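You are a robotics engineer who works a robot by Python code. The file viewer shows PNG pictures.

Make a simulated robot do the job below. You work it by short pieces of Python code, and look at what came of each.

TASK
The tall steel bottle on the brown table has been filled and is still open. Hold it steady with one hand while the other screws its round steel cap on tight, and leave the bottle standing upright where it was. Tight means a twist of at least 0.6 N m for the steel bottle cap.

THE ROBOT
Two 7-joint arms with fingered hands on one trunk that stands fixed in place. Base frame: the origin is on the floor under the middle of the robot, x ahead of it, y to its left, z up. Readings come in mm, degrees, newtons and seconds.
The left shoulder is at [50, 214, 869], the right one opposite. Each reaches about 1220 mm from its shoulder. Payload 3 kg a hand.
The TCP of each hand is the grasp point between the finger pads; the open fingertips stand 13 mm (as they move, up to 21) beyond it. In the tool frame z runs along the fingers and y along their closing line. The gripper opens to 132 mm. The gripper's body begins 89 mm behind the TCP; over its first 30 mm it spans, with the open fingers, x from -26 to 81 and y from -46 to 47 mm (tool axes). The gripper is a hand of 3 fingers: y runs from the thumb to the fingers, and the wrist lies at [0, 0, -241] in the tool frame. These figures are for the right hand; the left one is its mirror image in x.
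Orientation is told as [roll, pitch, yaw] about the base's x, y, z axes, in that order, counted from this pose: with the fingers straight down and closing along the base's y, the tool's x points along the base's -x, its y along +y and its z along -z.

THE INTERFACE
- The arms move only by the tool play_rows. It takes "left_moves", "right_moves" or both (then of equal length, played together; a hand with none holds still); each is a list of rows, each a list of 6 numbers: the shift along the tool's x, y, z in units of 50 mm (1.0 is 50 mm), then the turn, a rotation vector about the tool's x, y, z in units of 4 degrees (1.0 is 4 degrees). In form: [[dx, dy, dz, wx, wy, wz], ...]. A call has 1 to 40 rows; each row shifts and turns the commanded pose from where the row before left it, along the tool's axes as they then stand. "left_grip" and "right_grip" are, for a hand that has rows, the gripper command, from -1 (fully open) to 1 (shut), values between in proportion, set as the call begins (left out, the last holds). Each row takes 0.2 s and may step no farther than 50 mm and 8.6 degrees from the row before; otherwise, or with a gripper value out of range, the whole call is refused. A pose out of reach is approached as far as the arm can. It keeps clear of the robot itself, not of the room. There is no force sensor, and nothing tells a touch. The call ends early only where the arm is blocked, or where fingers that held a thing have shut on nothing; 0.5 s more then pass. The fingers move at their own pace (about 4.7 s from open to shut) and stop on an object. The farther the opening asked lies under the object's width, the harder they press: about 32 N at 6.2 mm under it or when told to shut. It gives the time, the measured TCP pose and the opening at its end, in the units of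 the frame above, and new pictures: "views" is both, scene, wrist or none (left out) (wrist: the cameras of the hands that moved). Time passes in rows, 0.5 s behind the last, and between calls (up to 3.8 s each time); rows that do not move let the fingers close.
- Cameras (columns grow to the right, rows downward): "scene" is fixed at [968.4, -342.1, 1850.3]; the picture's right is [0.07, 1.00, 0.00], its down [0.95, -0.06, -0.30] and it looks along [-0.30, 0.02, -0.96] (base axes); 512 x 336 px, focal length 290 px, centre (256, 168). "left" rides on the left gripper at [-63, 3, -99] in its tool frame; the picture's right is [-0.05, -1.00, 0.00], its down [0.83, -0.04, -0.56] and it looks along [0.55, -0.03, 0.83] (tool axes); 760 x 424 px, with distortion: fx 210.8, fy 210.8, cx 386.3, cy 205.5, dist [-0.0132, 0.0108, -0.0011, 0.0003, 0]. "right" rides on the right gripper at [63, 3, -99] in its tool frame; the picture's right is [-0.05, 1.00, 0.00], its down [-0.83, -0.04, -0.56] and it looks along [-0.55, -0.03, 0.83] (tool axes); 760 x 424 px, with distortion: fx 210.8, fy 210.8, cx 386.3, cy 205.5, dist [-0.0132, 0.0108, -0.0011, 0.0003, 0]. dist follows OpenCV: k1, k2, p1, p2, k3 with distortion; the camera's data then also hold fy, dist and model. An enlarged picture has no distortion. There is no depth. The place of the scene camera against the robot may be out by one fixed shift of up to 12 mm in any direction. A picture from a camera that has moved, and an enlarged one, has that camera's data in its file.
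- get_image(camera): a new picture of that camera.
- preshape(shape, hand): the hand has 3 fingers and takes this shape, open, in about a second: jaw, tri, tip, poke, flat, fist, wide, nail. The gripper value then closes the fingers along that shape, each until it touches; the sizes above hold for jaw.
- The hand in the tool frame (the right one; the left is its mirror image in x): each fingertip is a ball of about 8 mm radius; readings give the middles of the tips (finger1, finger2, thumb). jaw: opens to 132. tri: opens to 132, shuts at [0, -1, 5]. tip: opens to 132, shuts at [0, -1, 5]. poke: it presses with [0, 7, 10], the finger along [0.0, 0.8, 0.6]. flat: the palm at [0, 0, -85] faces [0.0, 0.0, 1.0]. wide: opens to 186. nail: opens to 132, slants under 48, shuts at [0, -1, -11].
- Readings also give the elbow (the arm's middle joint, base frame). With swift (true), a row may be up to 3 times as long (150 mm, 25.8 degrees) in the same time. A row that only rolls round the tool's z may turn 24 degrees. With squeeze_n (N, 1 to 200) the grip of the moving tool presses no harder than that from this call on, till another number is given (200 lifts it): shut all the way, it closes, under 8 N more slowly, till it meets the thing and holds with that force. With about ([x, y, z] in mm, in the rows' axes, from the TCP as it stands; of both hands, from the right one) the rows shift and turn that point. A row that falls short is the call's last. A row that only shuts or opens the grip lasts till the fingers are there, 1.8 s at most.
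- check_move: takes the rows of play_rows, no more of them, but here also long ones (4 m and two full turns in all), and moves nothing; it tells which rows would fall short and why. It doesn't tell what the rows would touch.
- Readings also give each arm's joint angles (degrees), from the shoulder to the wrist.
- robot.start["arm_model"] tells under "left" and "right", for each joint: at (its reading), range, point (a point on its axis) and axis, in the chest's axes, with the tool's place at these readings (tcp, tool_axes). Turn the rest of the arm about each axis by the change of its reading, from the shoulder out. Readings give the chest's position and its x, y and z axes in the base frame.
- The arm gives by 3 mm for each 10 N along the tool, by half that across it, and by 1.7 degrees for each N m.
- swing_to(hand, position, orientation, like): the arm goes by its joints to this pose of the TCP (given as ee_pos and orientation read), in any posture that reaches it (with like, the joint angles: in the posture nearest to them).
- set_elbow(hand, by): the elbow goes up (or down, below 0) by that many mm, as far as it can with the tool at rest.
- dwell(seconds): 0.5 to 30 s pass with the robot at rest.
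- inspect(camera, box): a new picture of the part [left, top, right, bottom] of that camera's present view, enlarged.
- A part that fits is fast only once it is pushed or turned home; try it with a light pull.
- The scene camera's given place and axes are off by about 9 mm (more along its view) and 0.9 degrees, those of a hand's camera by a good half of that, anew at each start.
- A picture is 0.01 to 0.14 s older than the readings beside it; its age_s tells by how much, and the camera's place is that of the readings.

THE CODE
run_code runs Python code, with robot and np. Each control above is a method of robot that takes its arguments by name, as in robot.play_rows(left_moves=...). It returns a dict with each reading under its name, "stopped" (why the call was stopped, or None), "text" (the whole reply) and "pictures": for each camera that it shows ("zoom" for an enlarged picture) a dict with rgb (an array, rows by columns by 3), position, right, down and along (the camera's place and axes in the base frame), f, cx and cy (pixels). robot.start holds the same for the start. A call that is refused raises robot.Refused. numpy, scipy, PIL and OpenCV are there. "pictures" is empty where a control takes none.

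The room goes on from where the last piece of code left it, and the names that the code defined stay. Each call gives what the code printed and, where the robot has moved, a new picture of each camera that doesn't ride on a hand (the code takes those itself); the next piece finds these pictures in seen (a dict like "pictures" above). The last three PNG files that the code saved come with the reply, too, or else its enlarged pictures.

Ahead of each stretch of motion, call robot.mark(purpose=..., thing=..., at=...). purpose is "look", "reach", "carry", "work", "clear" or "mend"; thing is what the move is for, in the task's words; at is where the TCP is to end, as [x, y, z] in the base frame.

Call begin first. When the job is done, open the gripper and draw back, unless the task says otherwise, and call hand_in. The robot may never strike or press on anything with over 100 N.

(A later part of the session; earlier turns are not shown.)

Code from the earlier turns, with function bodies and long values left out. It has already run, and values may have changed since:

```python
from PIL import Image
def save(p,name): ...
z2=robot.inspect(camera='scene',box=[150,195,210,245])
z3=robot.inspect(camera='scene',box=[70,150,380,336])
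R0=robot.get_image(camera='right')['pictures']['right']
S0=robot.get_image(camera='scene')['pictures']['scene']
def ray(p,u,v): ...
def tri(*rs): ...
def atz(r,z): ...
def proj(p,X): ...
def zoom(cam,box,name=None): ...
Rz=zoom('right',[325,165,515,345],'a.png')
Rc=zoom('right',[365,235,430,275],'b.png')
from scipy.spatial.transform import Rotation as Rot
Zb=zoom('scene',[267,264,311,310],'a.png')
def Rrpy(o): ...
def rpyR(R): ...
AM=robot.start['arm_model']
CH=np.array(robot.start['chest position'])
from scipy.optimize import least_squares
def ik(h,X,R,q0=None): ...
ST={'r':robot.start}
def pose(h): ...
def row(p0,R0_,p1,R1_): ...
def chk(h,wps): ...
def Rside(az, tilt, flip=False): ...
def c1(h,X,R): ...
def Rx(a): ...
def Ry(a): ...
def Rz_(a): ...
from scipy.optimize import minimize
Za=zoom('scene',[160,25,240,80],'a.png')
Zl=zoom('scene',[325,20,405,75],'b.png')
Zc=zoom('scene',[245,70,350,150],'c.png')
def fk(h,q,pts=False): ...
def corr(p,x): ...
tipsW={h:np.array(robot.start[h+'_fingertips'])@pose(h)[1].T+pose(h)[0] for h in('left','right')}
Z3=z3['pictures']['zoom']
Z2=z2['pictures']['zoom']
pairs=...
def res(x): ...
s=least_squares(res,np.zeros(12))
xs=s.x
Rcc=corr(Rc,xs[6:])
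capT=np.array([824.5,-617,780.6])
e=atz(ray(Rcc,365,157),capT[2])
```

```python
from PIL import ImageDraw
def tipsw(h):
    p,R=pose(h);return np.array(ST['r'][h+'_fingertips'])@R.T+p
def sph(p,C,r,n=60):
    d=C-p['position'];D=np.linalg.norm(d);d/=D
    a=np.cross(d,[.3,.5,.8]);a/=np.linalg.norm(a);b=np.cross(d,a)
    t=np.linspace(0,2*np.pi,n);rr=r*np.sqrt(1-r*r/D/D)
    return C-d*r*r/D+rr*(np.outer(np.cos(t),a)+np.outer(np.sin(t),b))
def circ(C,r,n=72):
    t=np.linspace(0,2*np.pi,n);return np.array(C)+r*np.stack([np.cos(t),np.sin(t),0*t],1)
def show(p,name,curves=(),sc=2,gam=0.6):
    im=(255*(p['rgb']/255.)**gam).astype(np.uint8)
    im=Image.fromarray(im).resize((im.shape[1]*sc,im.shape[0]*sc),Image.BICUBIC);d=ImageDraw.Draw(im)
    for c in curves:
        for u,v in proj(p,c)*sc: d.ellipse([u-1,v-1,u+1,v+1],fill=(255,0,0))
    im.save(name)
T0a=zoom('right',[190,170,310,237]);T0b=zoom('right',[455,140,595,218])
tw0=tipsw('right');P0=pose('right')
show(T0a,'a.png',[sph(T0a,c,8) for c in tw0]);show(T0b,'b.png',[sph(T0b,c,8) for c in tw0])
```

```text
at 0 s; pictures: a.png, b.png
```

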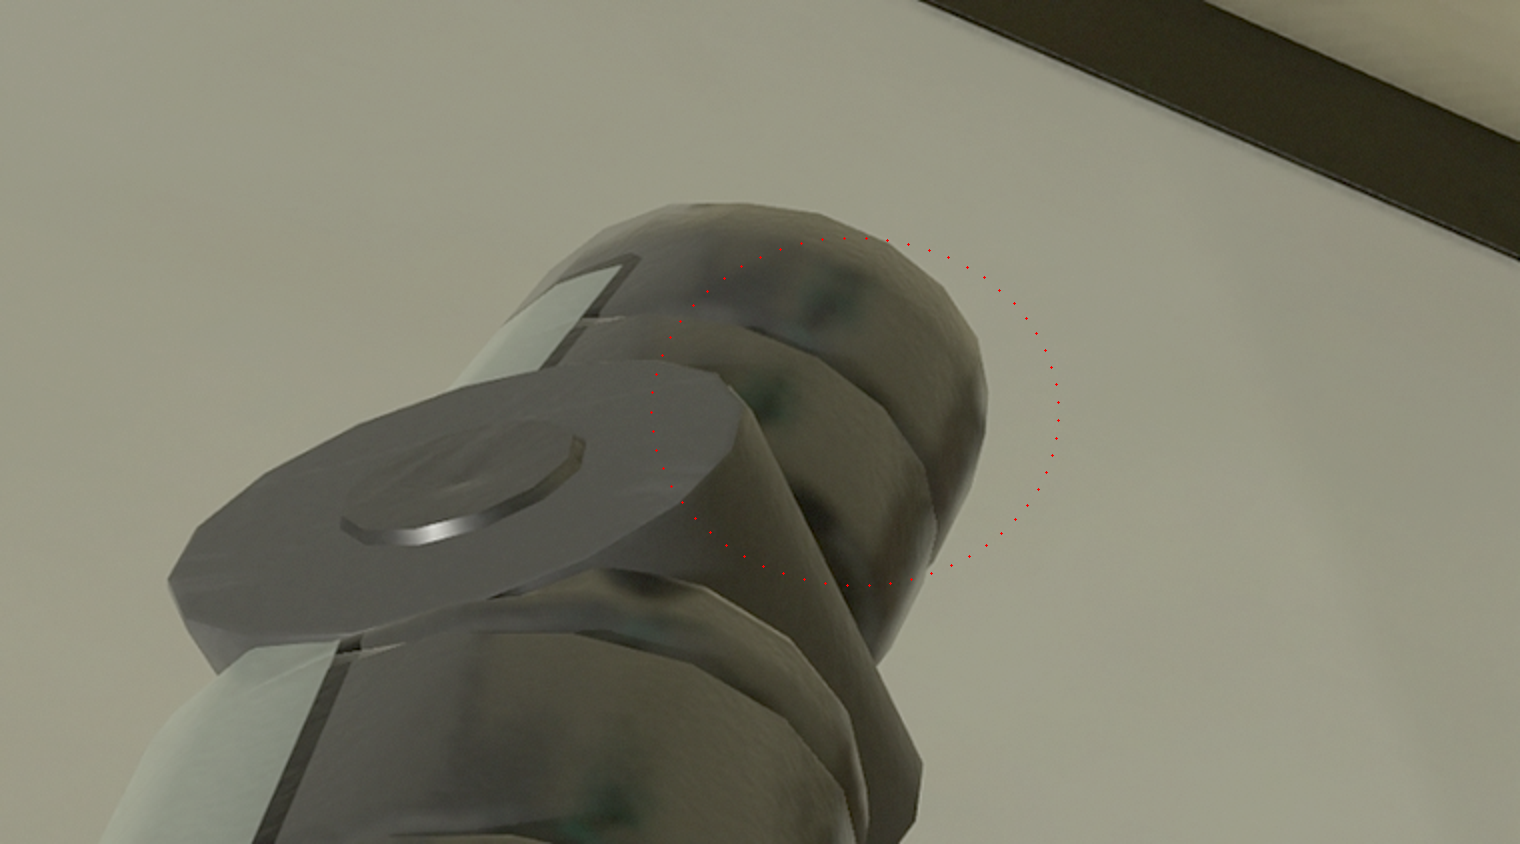

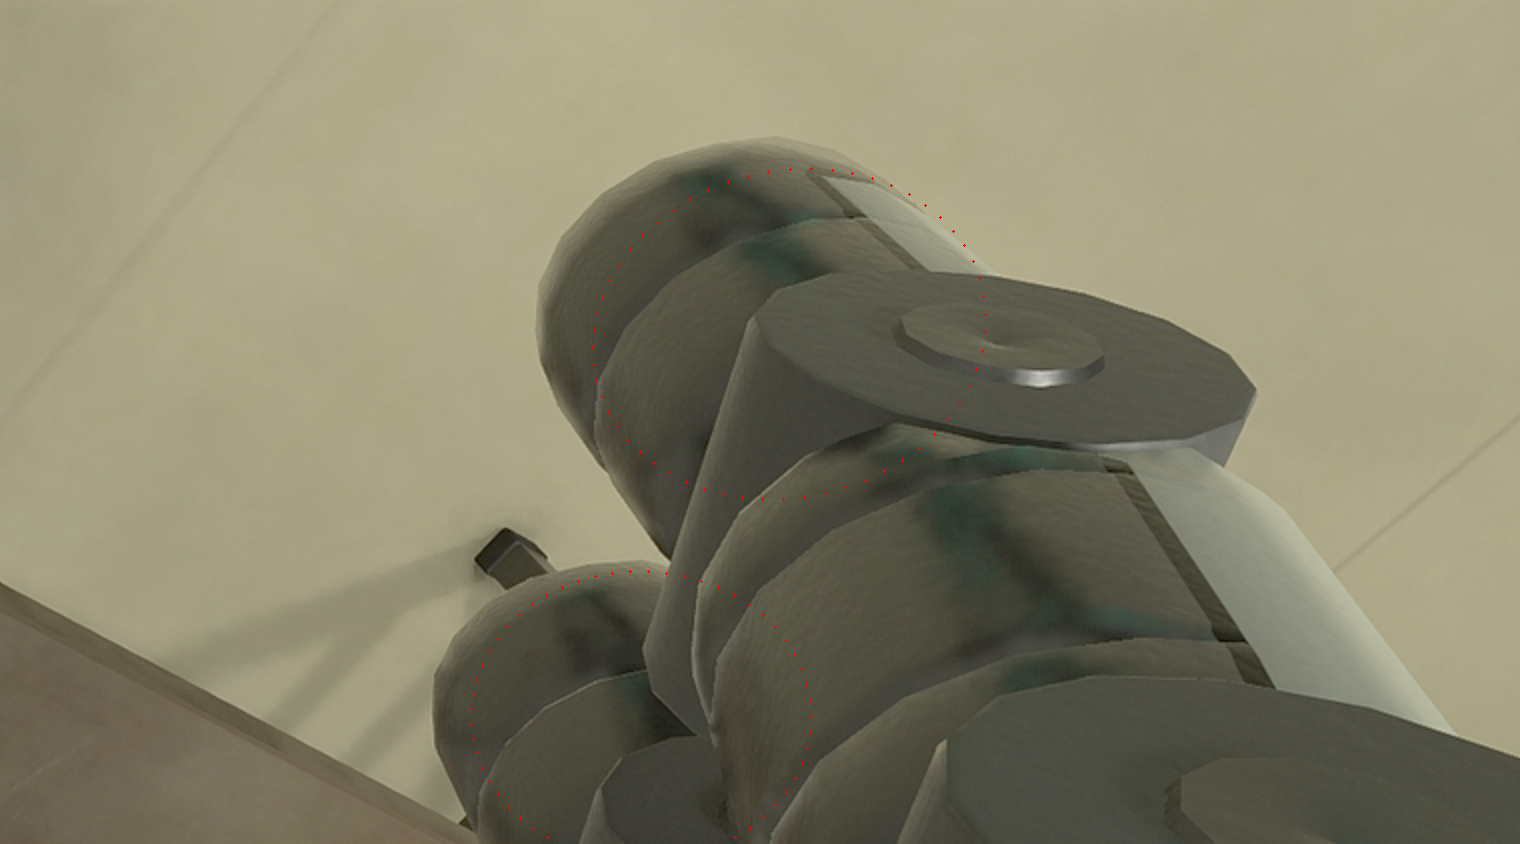

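```python
from scipy.interpolate import PchipInterpolator
CMD={h:pose(h) for h in('left','right')}
def G(w): return float(np.clip(1-2*w/132,-1,1))
def path(h,wps,step=35,astep=6,n=None,ease=True):
    p0,R0_=CMD[h];Ps=[p0]+[np.array(w[0],float) for w in wps];Rs=[R0_]+[w[1] for w in wps]
    rv=np.array([Rot.from_matrix(R@R0_.T).as_rotvec() for R in Rs]);Ps=np.array(Ps)
    c=[max(np.linalg.norm(Ps[i+1]-Ps[i])/step,np.degrees(np.linalg.norm(rv[i+1]-rv[i]))/astep,1e-6) for i in range(len(wps))]
    t=np.r_[0,np.cumsum(c)];f=PchipInterpolator(t,np.c_[Ps,rv])
    if n is None:n=max(2,int(np.ceil(t[-1]*(1.5 if ease else 1))))
    u=np.arange(1,n+1)/n
    if ease:u=u*u*(3-2*u)
    return [(v[:3],Rot.from_rotvec(v[3:]).as_matrix()@R0_) for v in f(u*t[-1])]
def torows(h,poses):
    p,R=CMD[h];rows=[]
    for p1,R1 in poses: rows.append([float(a) for a in row(p,R,p1,R1)]);p,R=np.array(p1,float),R1
    return rows
def report(hs=('left','right')):
    r=ST['r'];print('t',r.get('time_s'),'stopped',r['stopped'])
    for h in hs:
        p,R=pose(h);print(h,p,r[h+'_orientation'],'err',p-CMD[h][0],np.degrees(Rot.from_matrix(R@CMD[h][1].T).as_rotvec()),'w',r[h+'_grip_width'],r[h+'_fingertips'],r[h+'_joint angles'])
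def play(left=None,right=None,check=False,**kw):
    a={}
    for h,ps in(('left',left),('right',right)):
        if ps is not None:a[h+'_moves']=torows(h,ps)
    c=robot.check_move(**a)
    if check or 'every row is in reach' not in c['text']:
        print(c['text']);return None
    r=robot.play_rows(**a,**kw);ST['r']={**ST['r'],**r}
    for h,ps in(('left',left),('right',right)):
        if ps is not None:CMD[h]=(np.array(ps[-1][0],float),ps[-1][1])
    if r['stopped']:print(r['text'])
    report([h for h in('left','right') if h+'_moves' in a]);return r
AZC=-27.5;TILT=54
Rcap=Rside(AZC,TILT);tipC=np.array([824,-617,773.5])
pre=tipC-(12.5+85)*Rcap[:,2]
robot.mark(purpose='reach',thing='round steel cap',at=[float(v) for v in tipC-12.5*Rcap[:,2]])
ps=path('right',[(pre,Rcap)],step=42);print(len(ps))
r=play(right=ps,right_grip=G(80))
R1=robot.get_image(camera='right')['pictures']['right'];P1=pose('right');tw1=tipsw('right')
show(R1,'a.png',[circ(capT,24.3),circ(capT-[0,0,27],24.3),circ([1068,-250,988],21)])
```

```text
17
t 3.8 stopped None
right [ 751.2 -581.   831.7] [0.1, -53.7, -27.7] err [-2.83 -0.42  0.89] [ 0.19  0.24 -0.12] w 77.0 [[11.7, 45.9, 4.7], [-12.5, 47.3, 5.1], [-0.3, -49.0, 4.4]] [25.4, 15.5, 3.3, 26.4, 1.1, -8.7, -96.2]
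at 4 s; pictures: scene, a.png
```

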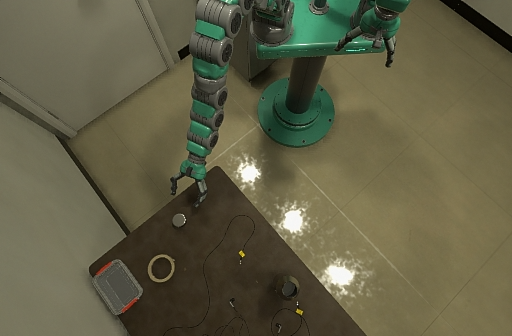

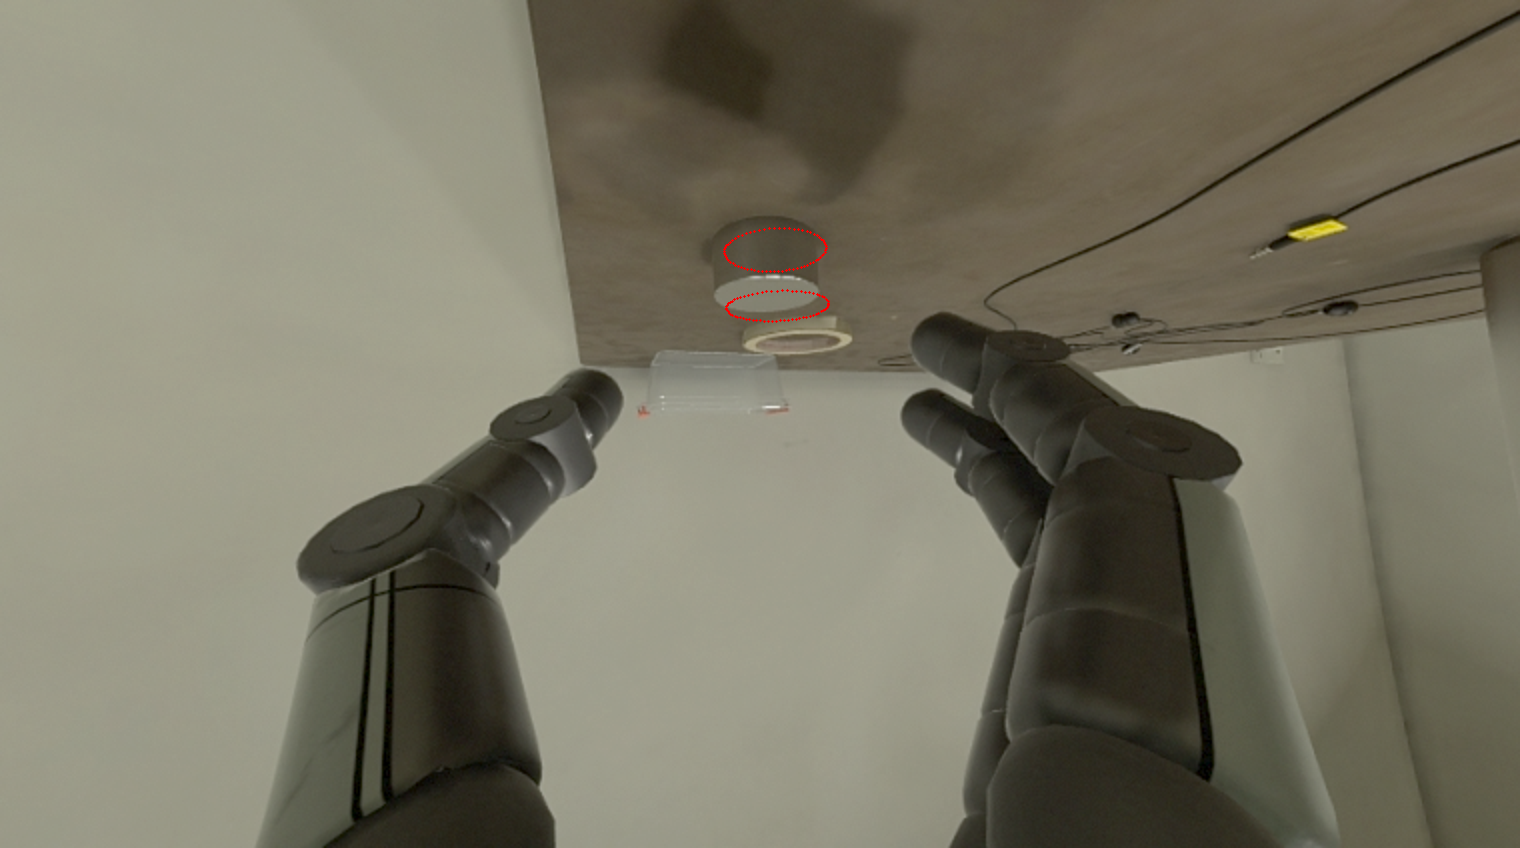

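```python
rr=robot.get_image(camera='right');print(rr['text'])
C1=zoom('right',[330,100,460,180]);Y1=zoom('right',[600,85,760,175]);T1=zoom('right',[270,140,500,240])
print(C1['position'],P1[0]+P1[1]@[63,3,-99],P1[1].T@(C1['position']-P1[0]),P0[1].T@(R0['position']-P0[0]))
show(C1,'a.png');show(Y1,'b.png');show(T1,'c.png',[sph(T1,c,8) for c in tw1])
```

```text
taken
[ 648.6 -524.   838.9] [ 648.85 -524.07  839.54] [ 63.66   2.95 -98.82] [ 62.35   1.77 -98.  ]
at 4 s; pictures: a.png, b.png, c.png
```

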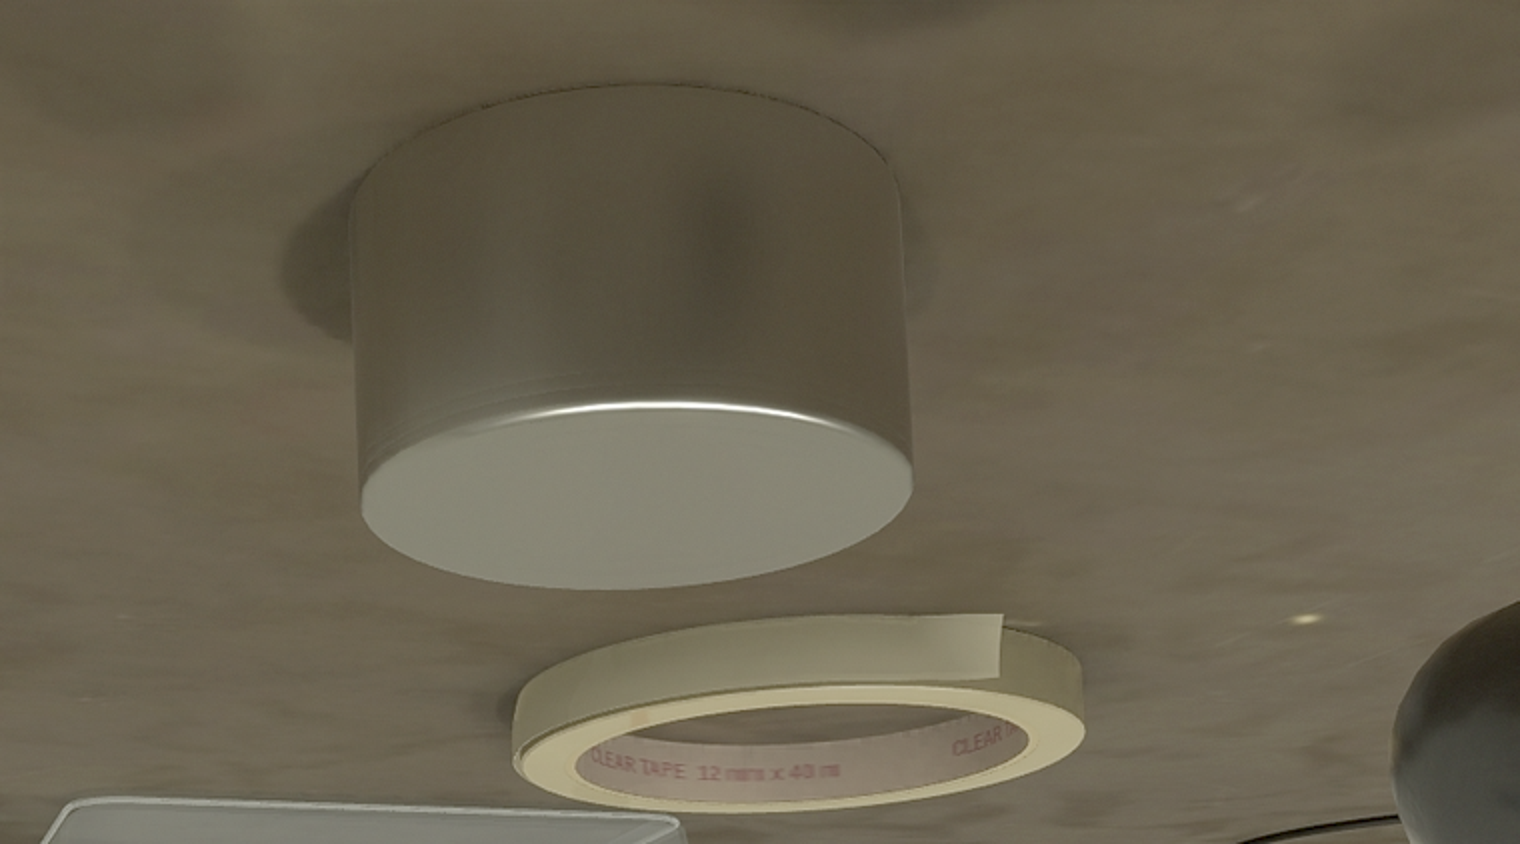

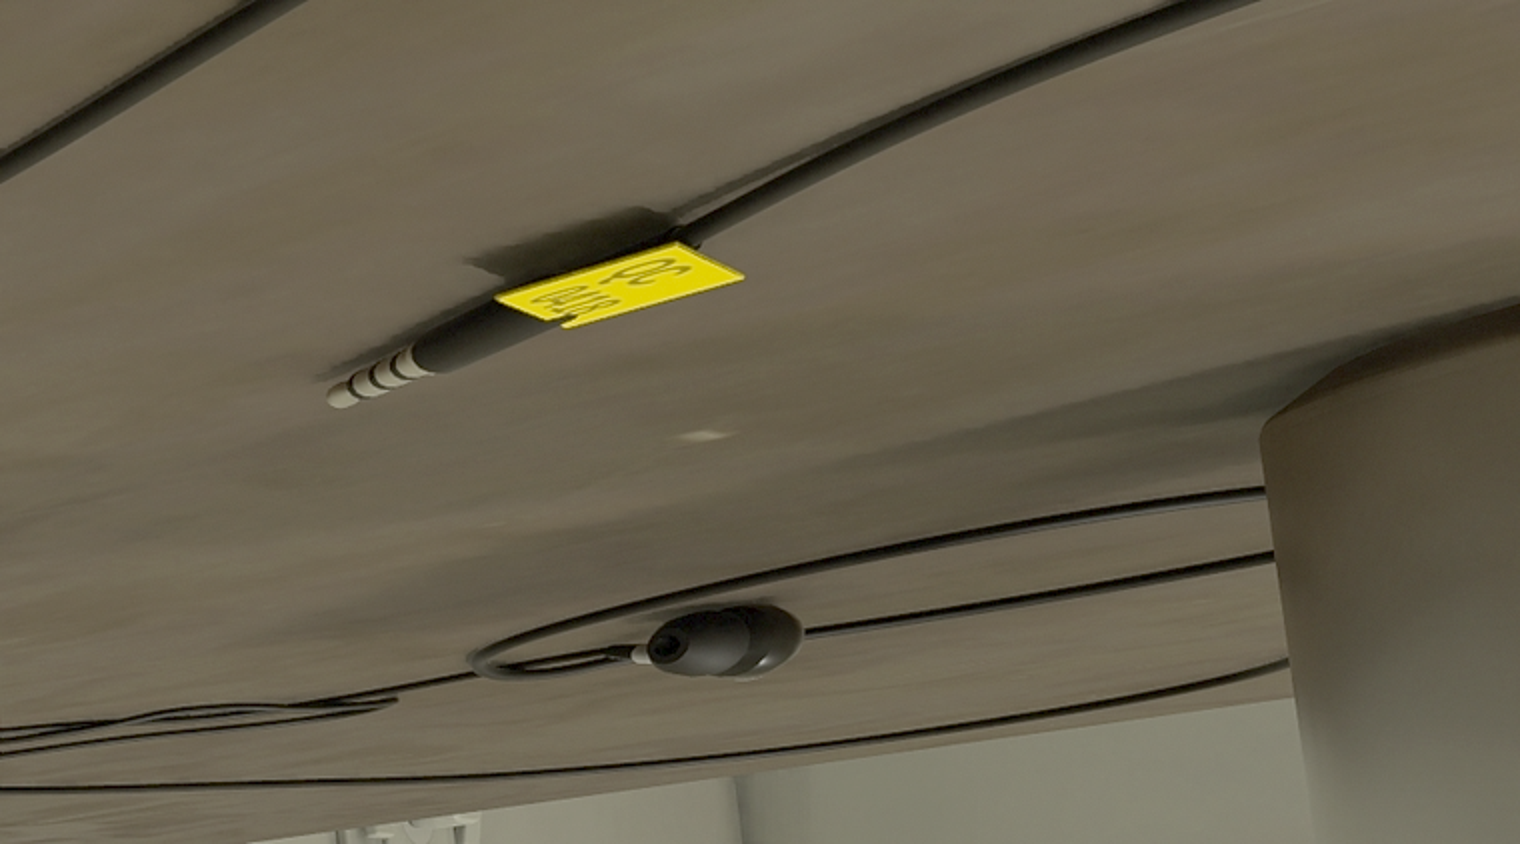

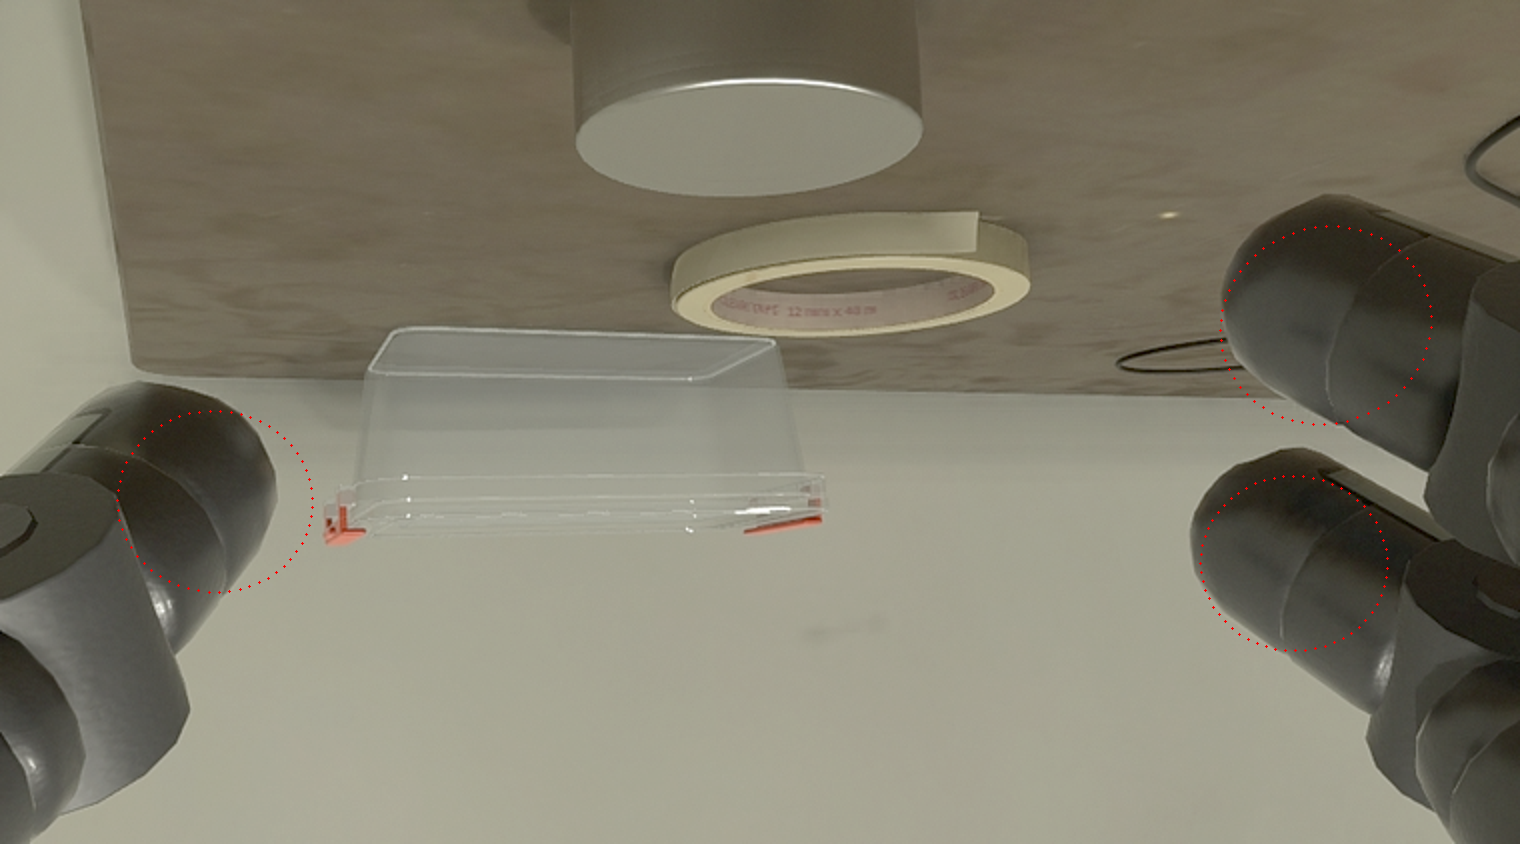

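```python
S1=zoom('scene',[150,175,230,230]);S2=zoom('scene',[175,235,275,295])
show(S1,'a.png',[sph(corr(S1,xs),c,8) for c in []]);show(corr(S1,xs),'a.png',[sph(S1,c,8) for c in tw1],sc=3);show(S2,'b.png',sc=3);show(Rz,'c.png')
```

```text
at 4 s; pictures: a.png, b.png, c.png
```

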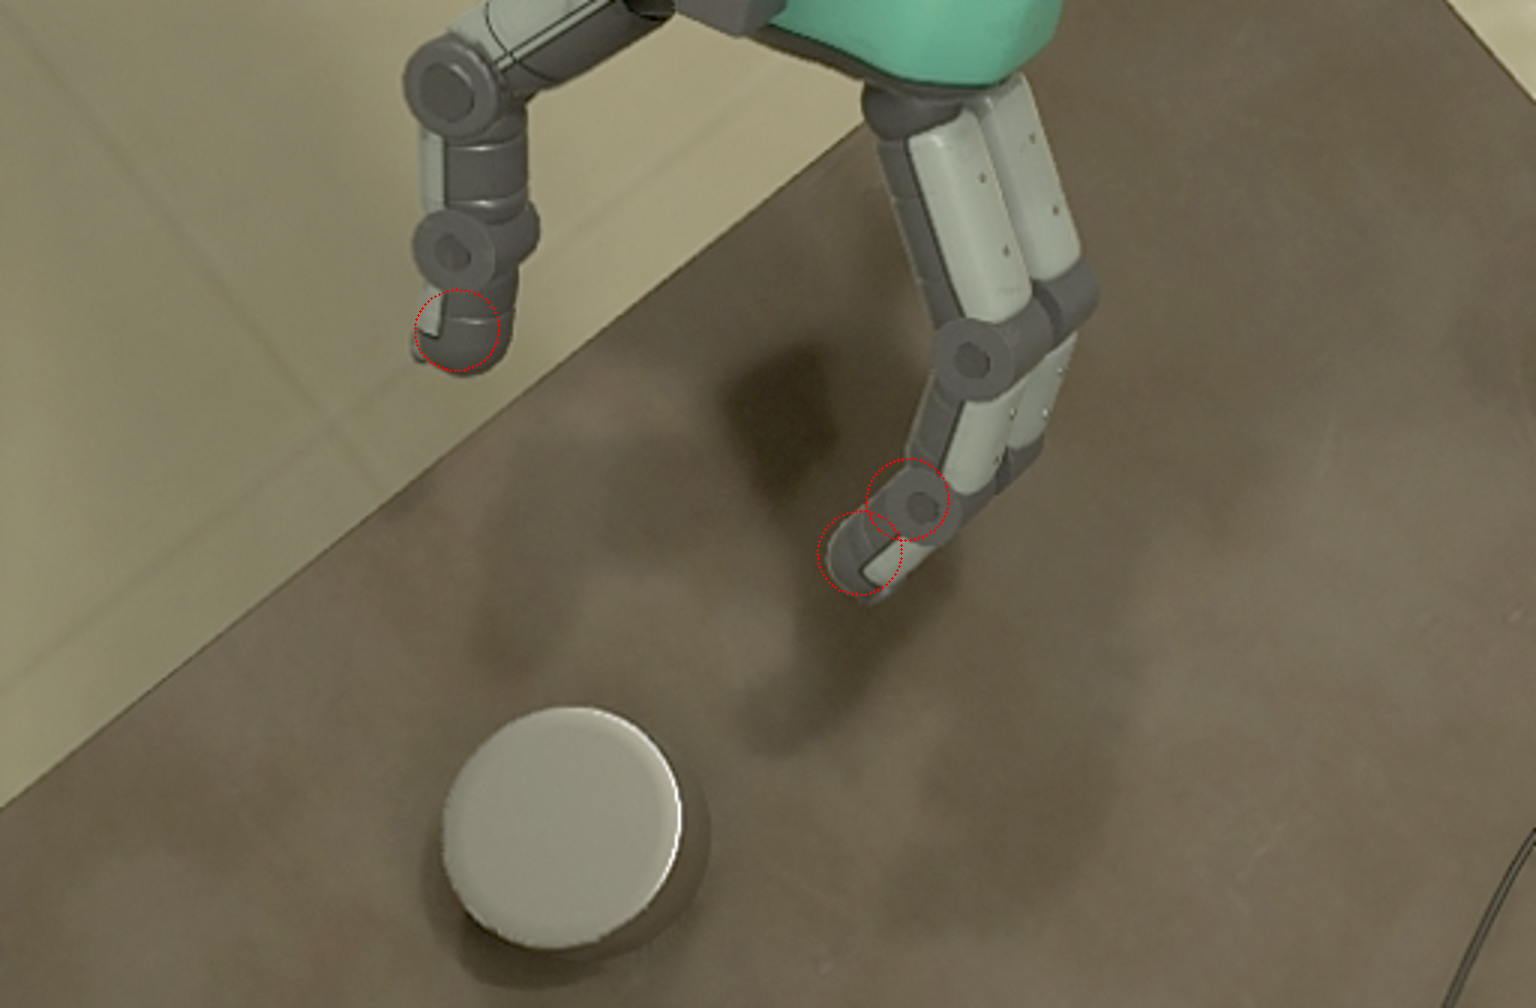

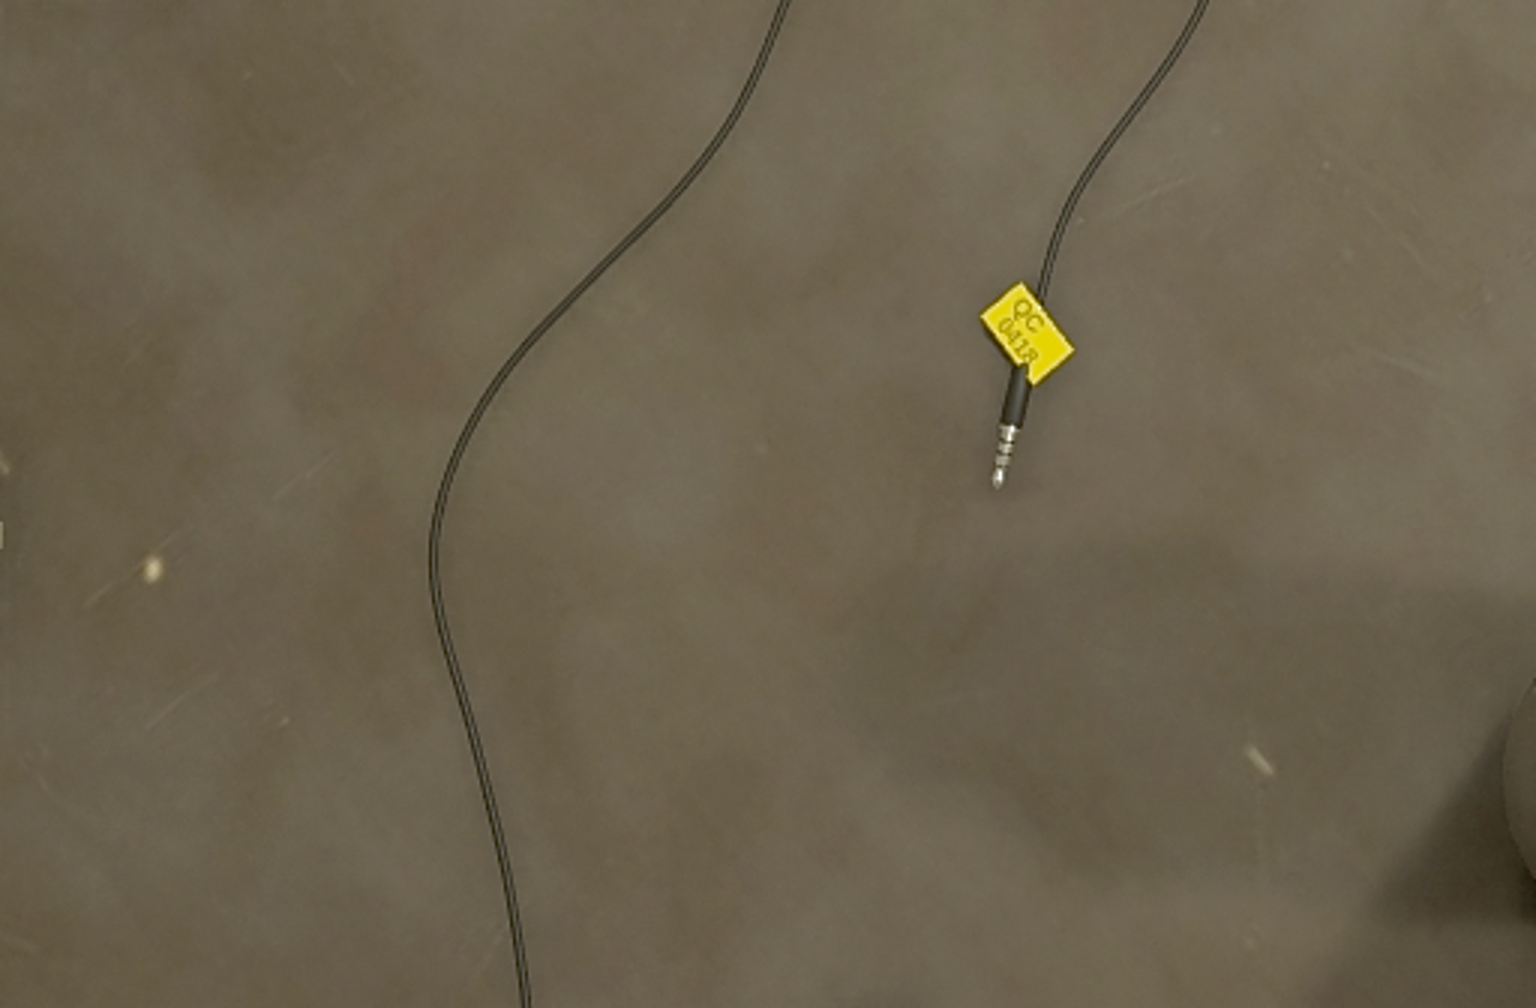

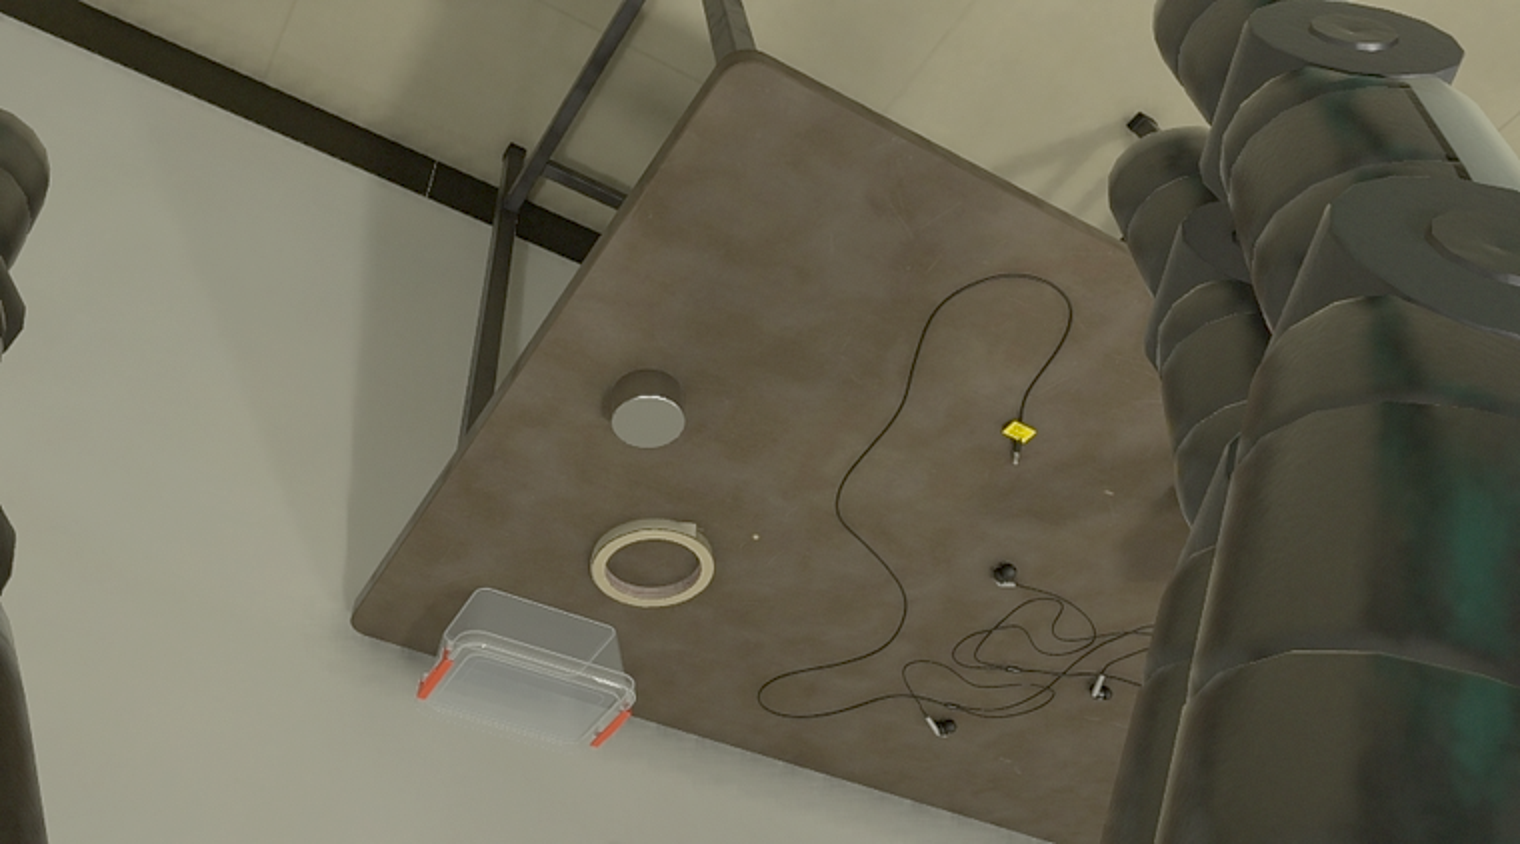

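```python
class BA:
    def __init__(s): s.v={};s.pr={};s.terms=[]
    def add(s,n,x0,sig=None):
        s.v[n]=np.atleast_1d(np.array(x0,float))
        if sig is not None:s.pr[n]=(s.v[n].copy(),np.array(sig,float))
    def solve(s,verbose=True):
        ns=list(s.v);ix=np.cumsum([0]+[len(s.v[n]) for n in ns])
        def un(x):return {n:x[ix[i]:ix[i+1]] for i,n in enumerate(ns)}
        def f(x):
            v=un(x);return np.concatenate([(v[n]-a)/b for n,(a,b) in s.pr.items()]+[np.ravel(t(v)) for _,t in s.terms])
        o=least_squares(f,np.concatenate([s.v[n] for n in ns]),loss='soft_l1',f_scale=2,x_scale='jac');s.v=un(o.x)
        s.sd=un(np.sqrt(np.diag(np.linalg.pinv(o.jac.T@o.jac))))
        if verbose:
            for n in ns:print(n,s.v[n],'+-',s.sd[n])
            print({n:round(float(np.sqrt(np.mean(np.ravel(t(s.v))**2))),1) for n,t in s.terms})
def cam(v,p,mount,view=None):
    A=np.array([p['right'],p['down'],p['along']]).T;x=v[mount]+(v[view] if view else 0)
    return corr(p,np.r_[A@x[:3],A@x[3:]])
def curve_d(c,pts3,uv):
    P=proj(c,pts3);a,b=P[:-1],P[1:];out=[]
    for u in np.atleast_2d(uv):
        d=b-a;t=np.clip(((u-a)*d).sum(1)/(d*d).sum(1),0,1);e=u-(a+t[:,None]*d);i=np.argmin((e*e).sum(1))
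        out.append(np.sign(d[i,0]*e[i,1]-d[i,1]*e[i,0])*np.linalg.norm(e[i]))
    return np.array(out)
def axis_d(c,xy,uv):
    out=[]
    for u in uv:
        o,d=ray(c,*u);n=np.array([-d[1],d[0]])/np.hypot(d[0],d[1]);out.append(abs(n@(np.array(xy)-o[:2])))
    return np.array(out)
def pt_d(c,X,uv): return np.array([np.linalg.norm(np.cross(X-o,d)) for o,d in[ray(c,*u) for u in uv]])
B=BA();VS=[.5,.5,.5,.1,.1,.1]
B.add('S',np.zeros(6),[5,5,10,.55,.55,.55]);B.add('R',np.zeros(6),[3,3,4,.35,.35,.35]);B.add('r0',np.zeros(6),VS);B.add('r1',np.zeros(6),VS)
B.add('tz',752);B.add('sp1',[1000,-597]);B.add('sp2',[1057,-340]);B.add('tag',[959,-389,757]);B.add('cap',[824,-617,24.3,27]);B.add('tipr',8.5,.5)
def addpt(name,p,m,w,fX,uv,sig): B.terms.append((name,lambda v:(proj(cam(v,p,m,w),fX(v))-np.array(uv))/sig))
def addcv(name,p,m,w,fC,uv,sig): B.terms.append((name,lambda v:curve_d(cam(v,p,m,w),fC(v),np.array(uv))/sig))
A=np.array
sp1=lambda v:np.r_[v['sp1'],v['tz']];sp2=lambda v:np.r_[v['sp2'],v['tz']];tag=lambda v:v['tag']
addpt('sp1S',S2,'S',None,sp1,A([153,570])/3,.7);addpt('sp2S',S2,'S',None,sp2,A([1260,761])/3,1);addpt('tagS',S2,'S',None,tag,A([1027.5,333])/3,.7)
addpt('sp1r0',Rz,'R','r0',sp1,A([755.5,537])/2,.7);addpt('sp2r0',Rz,'R','r0',sp2,A([1108.5,492])/2,1);addpt('tagr0',Rz,'R','r0',tag,A([1019,432])/2,.7)
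addpt('sp1r1',C1,'R','r1',sp1,A([1305,619])/2,1);addpt('sp2r1',Y1,'R','r1',sp2,A([704,435])/2,1.5);addpt('tagr1',Y1,'R','r1',tag,A([621,286])/2,1)
ctop=lambda v:circ(np.r_[v['cap'][:2],v['tz']+v['cap'][3]-.3],v['cap'][2]-.2,145);cbot=lambda v:circ(np.r_[v['cap'][:2],v['tz']],v['cap'][2],145)
addcv('capTr1',C1,'R','r1',ctop,A([[361,512],[400,556],[500,582],[620,590],[750,578],[860,541],[913,483],[670,404],[540,414],[810,416]])/2,2)
addcv('capBr1',C1,'R','r1',cbot,A([[400,143],[487,106],[640,84],[780,102],[870,145]])/2,2)
addcv('capTS',S1,'S',None,ctop,A([[442,840],[575,706],[683,815],[550,949]])/3,1)
addcv('capTr0',Rc,'R','r0',ctop,A([[283.5,214.5],[447,214.5],[365,157],[365,272]]),1.2)
addpt('tipsR0',Za,'S',None,lambda v:tipsW['right'],[[401,250],[383,289],[99,191]],2.5)
addpt('tipsL0',Zl,'S',None,lambda v:tipsW['left'][[0,2]],[[399,273],[88,178]],2.5)
addpt('base',Zc,'S',None,lambda v:[0,0,35],[[249,165]],A([2,6]))
addpt('tipsR1',S1,'S',None,lambda v:tw1[1:],A([[871,553],[467,331]])/3,1.5)
def addtip(name,p,m,w,X,uv):
    B.add('n'+name,np.zeros(3),.6)
    B.terms.append((name,lambda v:(pt_d(cam(v,p,m,w),X+v['n'+name],uv)-v['tipr'])/.7))
addtip('t0',T0a,'R','r0',tw0[2],A([[820,214],[885,241],[945,287],[977,338],[988,395]])/2)
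addtip('f10',T0b,'R','r0',tw0[0],A([[537,325],[556,243],[600,196],[660,159],[720,141]])/2)
addtip('f20',T0b,'R','r0',tw0[1],A([[433,700],[440,655],[465,617],[505,588],[555,570]])/2)
addtip('t1',T1,'R','r1',tw1[2],A([[205,397],[245,420],[268,455],[276,495],[262,535]])/2)
addtip('f11',T1,'R','r1',tw1[0],A([[1280,215],[1240,250],[1221,305],[1240,360],[1280,392]])/2)
addtip('f21',T1,'R','r1',tw1[1],A([[1245,462],[1205,492],[1190,540],[1205,588],[1245,622]])/2)
B.solve()
```

```text
S [  5.89   1.9  -14.39  -0.07  -0.24   0.04] +- [2.37 3.18 1.2  0.18 0.13 0.07]
R [ 3.26  2.01  3.34  0.5  -0.36  0.21] +- [0.59 0.57 0.92 0.11 0.12 0.12]
r0 [ 0.26 -0.16 -0.67  0.01 -0.    0.04] +- [0.45 0.44 0.6  0.09 0.09 0.09]
r1 [-0.17  0.22  0.76  0.02 -0.02 -0.03] +- [0.44 0.45 0.62 0.09 0.09 0.09]
tz [750.61] +- [0.73]
sp1 [ 998.61 -601.6 ] +- [0.98 0.73]
sp2 [1057.67 -343.1 ] +- [1.13 0.81]
tag [ 958.42 -391.85  755.77] +- [0.92 0.66 0.71]
cap [ 822.83 -619.56   24.68   26.06] +- [0.68 0.57 0.15 0.27]
tipr [8.2] +- [0.3]
nt0 [-0.06  0.28 -0.25] +- [0.51 0.56 0.57]
nf10 [ 0.04 -0.69 -0.21] +- [0.5  0.59 0.57]
nf20 [ 0.19 -0.48  0.01] +- [0.53 0.55 0.54]
nt1 [ 0.03  0.04 -0.1 ] +- [0.54 0.55 0.47]
nf11 [0.19 1.01 0.09] +- [0.6  0.55 0.46]
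nf21 [ 0.03  0.16 -0.5 ] +- [0.59 0.47 0.48]
{'sp1S': 0.2, 'sp2S': 0.2, 'tagS': 0.4, 'sp1r0': 0.3, 'sp2r0': 0.7, 'tagr0': 0.6, 'sp1r1': 0.3, 'sp2r1': 0.1, 'tagr1': 0.2, 'capTr1': 0.4, 'capBr1': 0.2, 'capTS': 0.2, 'capTr0': 0.5, 'tipsR0': 0.7, 'tipsL0': 0.8, 'base': 0.3, 'tipsR1': 0.6, 't0': 0.2, 'f10': 0.5, 'f20': 0.5, 't1': 0.1, 'f11': 0.5, 'f21': 0.4}
at 4 s; pictures: none, as the robot has not moved
```

```python
B.add('bot',[1068,-252,35]);B.add('zsh',930);B.add('mouth',[985,21])
csh=lambda v:circ(np.r_[v['bot'][:2],v['zsh']],v['bot'][2],145);cm=lambda v:circ(np.r_[v['bot'][:2],v['mouth'][0]],v['mouth'][1],145);cb=lambda v:circ(np.r_[v['bot'][:2],v['tz']+3],v['bot'][2],145)
addcv('bm',Zb,'S',None,cm,A([[624,572],[959,572],[785,391],[797,754]])/3,.7)
addcv('bs',Zb,'S',None,csh,A([[488,527],[1002,527],[740,248],[755,807]])/3,.8)
addcv('bb',Zb,'S',None,cb,A([[413,400],[435,310],[500,232]])/3,1.5)
B.terms.append(('bedge',lambda v:(axis_d(cam(v,Y1,'R','r1'),v['bot'][:2],A([[1265,490],[1290,660],[1310,810]])/2)-v['bot'][2])/.4))
B.solve(False);print({k:(B.v[k],B.sd[k]) for k in('bot','zsh','mouth','cap','tz')})
for zt in (1000,1015,1030):
  for t in (51,52,53,54,55,56):
    R=Rside(-2,t);X=np.r_[B.v['bot'][:2],zt]-4.7*R[:,2]
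    q,err=ik('right',X,R,[2,25,0,2,0,15,-90]);print(zt,t,q,round(err,1),c1('right',X,R)[:130] if err<12 else '')
```

```text
{'bot': (array([1067.42, -251.97,   35.06]), array([1.15, 0.92, 0.39])), 'zsh': (array([935.25]), array([7.49])), 'mouth': (array([994.27,  21.26]), array([7.51, 0.25])), 'cap': (array([ 822.63, -619.36,   24.66,   26.02]), array([0.66, 0.54, 0.15, 0.27])), 'tz': (array([750.78]), array([0.72]))}
1000 51 [  2.17  27.14   0.02  -1.77   0.19  18.22 -90.25] 0.0 every row is in reach
1000 52 [  2.17  26.04   0.02   0.24   0.21  16.31 -90.27] 0.0 every row is in reach
1000 53 [  2.17  25.35   0.02   1.58   0.23  14.87 -90.29] 0.0 every row is in reach
1000 54 [  2.18  24.81   0.01   2.67   0.25  13.64 -90.32] 0.0 every row is in reach
1000 55 [  2.19  24.37   0.01   3.59   0.27  12.51 -90.34] 0.0 every row is in reach
1000 56 [  2.2   23.99   0.     4.41   0.3   11.47 -90.36] 0.0 every row is in reach
1015 51 [  2.19  28.23   0.01  -4.23   0.18  20.36 -90.21] 1.4 every row is in reach
1015 52 [  2.17  26.63   0.02  -1.4    0.2   17.9  -90.25] 0.0 every row is in reach
1015 53 [  2.17  25.63   0.02   0.46   0.22  16.09 -90.28] 0.0 every row is in reach
1015 54 [  2.17  24.96   0.02   1.76   0.23  14.69 -90.3 ] 0.0 every row is in reach
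1015 55 [  2.18  24.44   0.02   2.82   0.25  13.47 -90.32] 0.0 every row is in reach
1015 56 [  2.18  24.01   0.01   3.72   0.28  12.36 -90.34] 0.0 every row is in reach
1030 51 [  2.19  27.88   0.01  -4.23   0.18  20.59 -90.21] 4.3 right hand would fall short: row 1 (row 1: the arm can't take that pose from this posture; short by 8.0 mm and 0.0 degrees; no cle
1030 52 [  2.19  27.93   0.01  -4.21   0.18  20.3  -90.21] 1.1 every row is in reach
1030 53 [  2.16  26.23   0.02  -1.2    0.2   17.7  -90.26] 0.0 every row is in reach
1030 54 [  2.17  25.27   0.02   0.59   0.22  15.94 -90.28] 0.0 every row is in reach
1030 55 [  2.17  24.62   0.02   1.87   0.24  14.56 -90.3 ] 0.0 every row is in reach
1030 56 [  2.17  24.1    0.02   2.91   0.26  13.35 -90.33] 0.0 every row is in reach
at 4 s; pictures: scene
```

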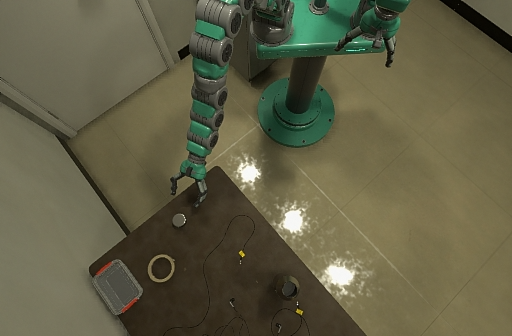

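```python
def sync(h,k=1.0):
    p,R=pose(h);pc,Rc_=CMD[h]
    CMD[h]=(pc+k*(p-pc),Rot.from_rotvec(k*Rot.from_matrix(R@Rc_.T).as_rotvec()).as_matrix()@Rc_)
sync('right',0.8)
tipC=A([822.7,-619.4,770.6])
gC=tipC-Rcap@[0,-0.7,4.7]
robot.mark(purpose='reach',thing='round steel cap',at=[float(v) for v in gC])
r=play(right=path('right',[(gC,Rcap)],n=8),right_grip=G(68))
R2=robot.get_image(camera='right')['pictures']['right'];P2=pose('right');tw2=tipsw('right')
C2=zoom('right',[280,130,490,247])
show(cam(B.v,C2,'R'),'a.png',[ctop(B.v),cbot(B.v)]+[sph(C2,c,8.2) for c in tw2]);print(tw2)
S3=zoom('scene',[150,195,215,240]);show(cam(B.v,S3,'S'),'b.png',[ctop(B.v)]+[sph(S3,c,8.2) for c in tw2])
```

```text
t 5.8 stopped None
right [ 821.7 -616.5  775.8] [-0.3, -54.4, -27.1] err [2.05 0.52 2.44] [-0.34 -0.27  0.16] w 67.5 [[12.3, 42.4, 4.7], [-11.3, 42.1, 4.1], [0.3, -42.5, 4.2]] [24.2, 20.4, 3.6, 20.9, -1.2, -6.5, -93.6]
[[ 838.19 -577.34  762.93]
 [ 849.85 -583.64  782.47]
 [ 805.05 -655.75  773.24]]
at 6 s; pictures: scene, a.png, b.png
```

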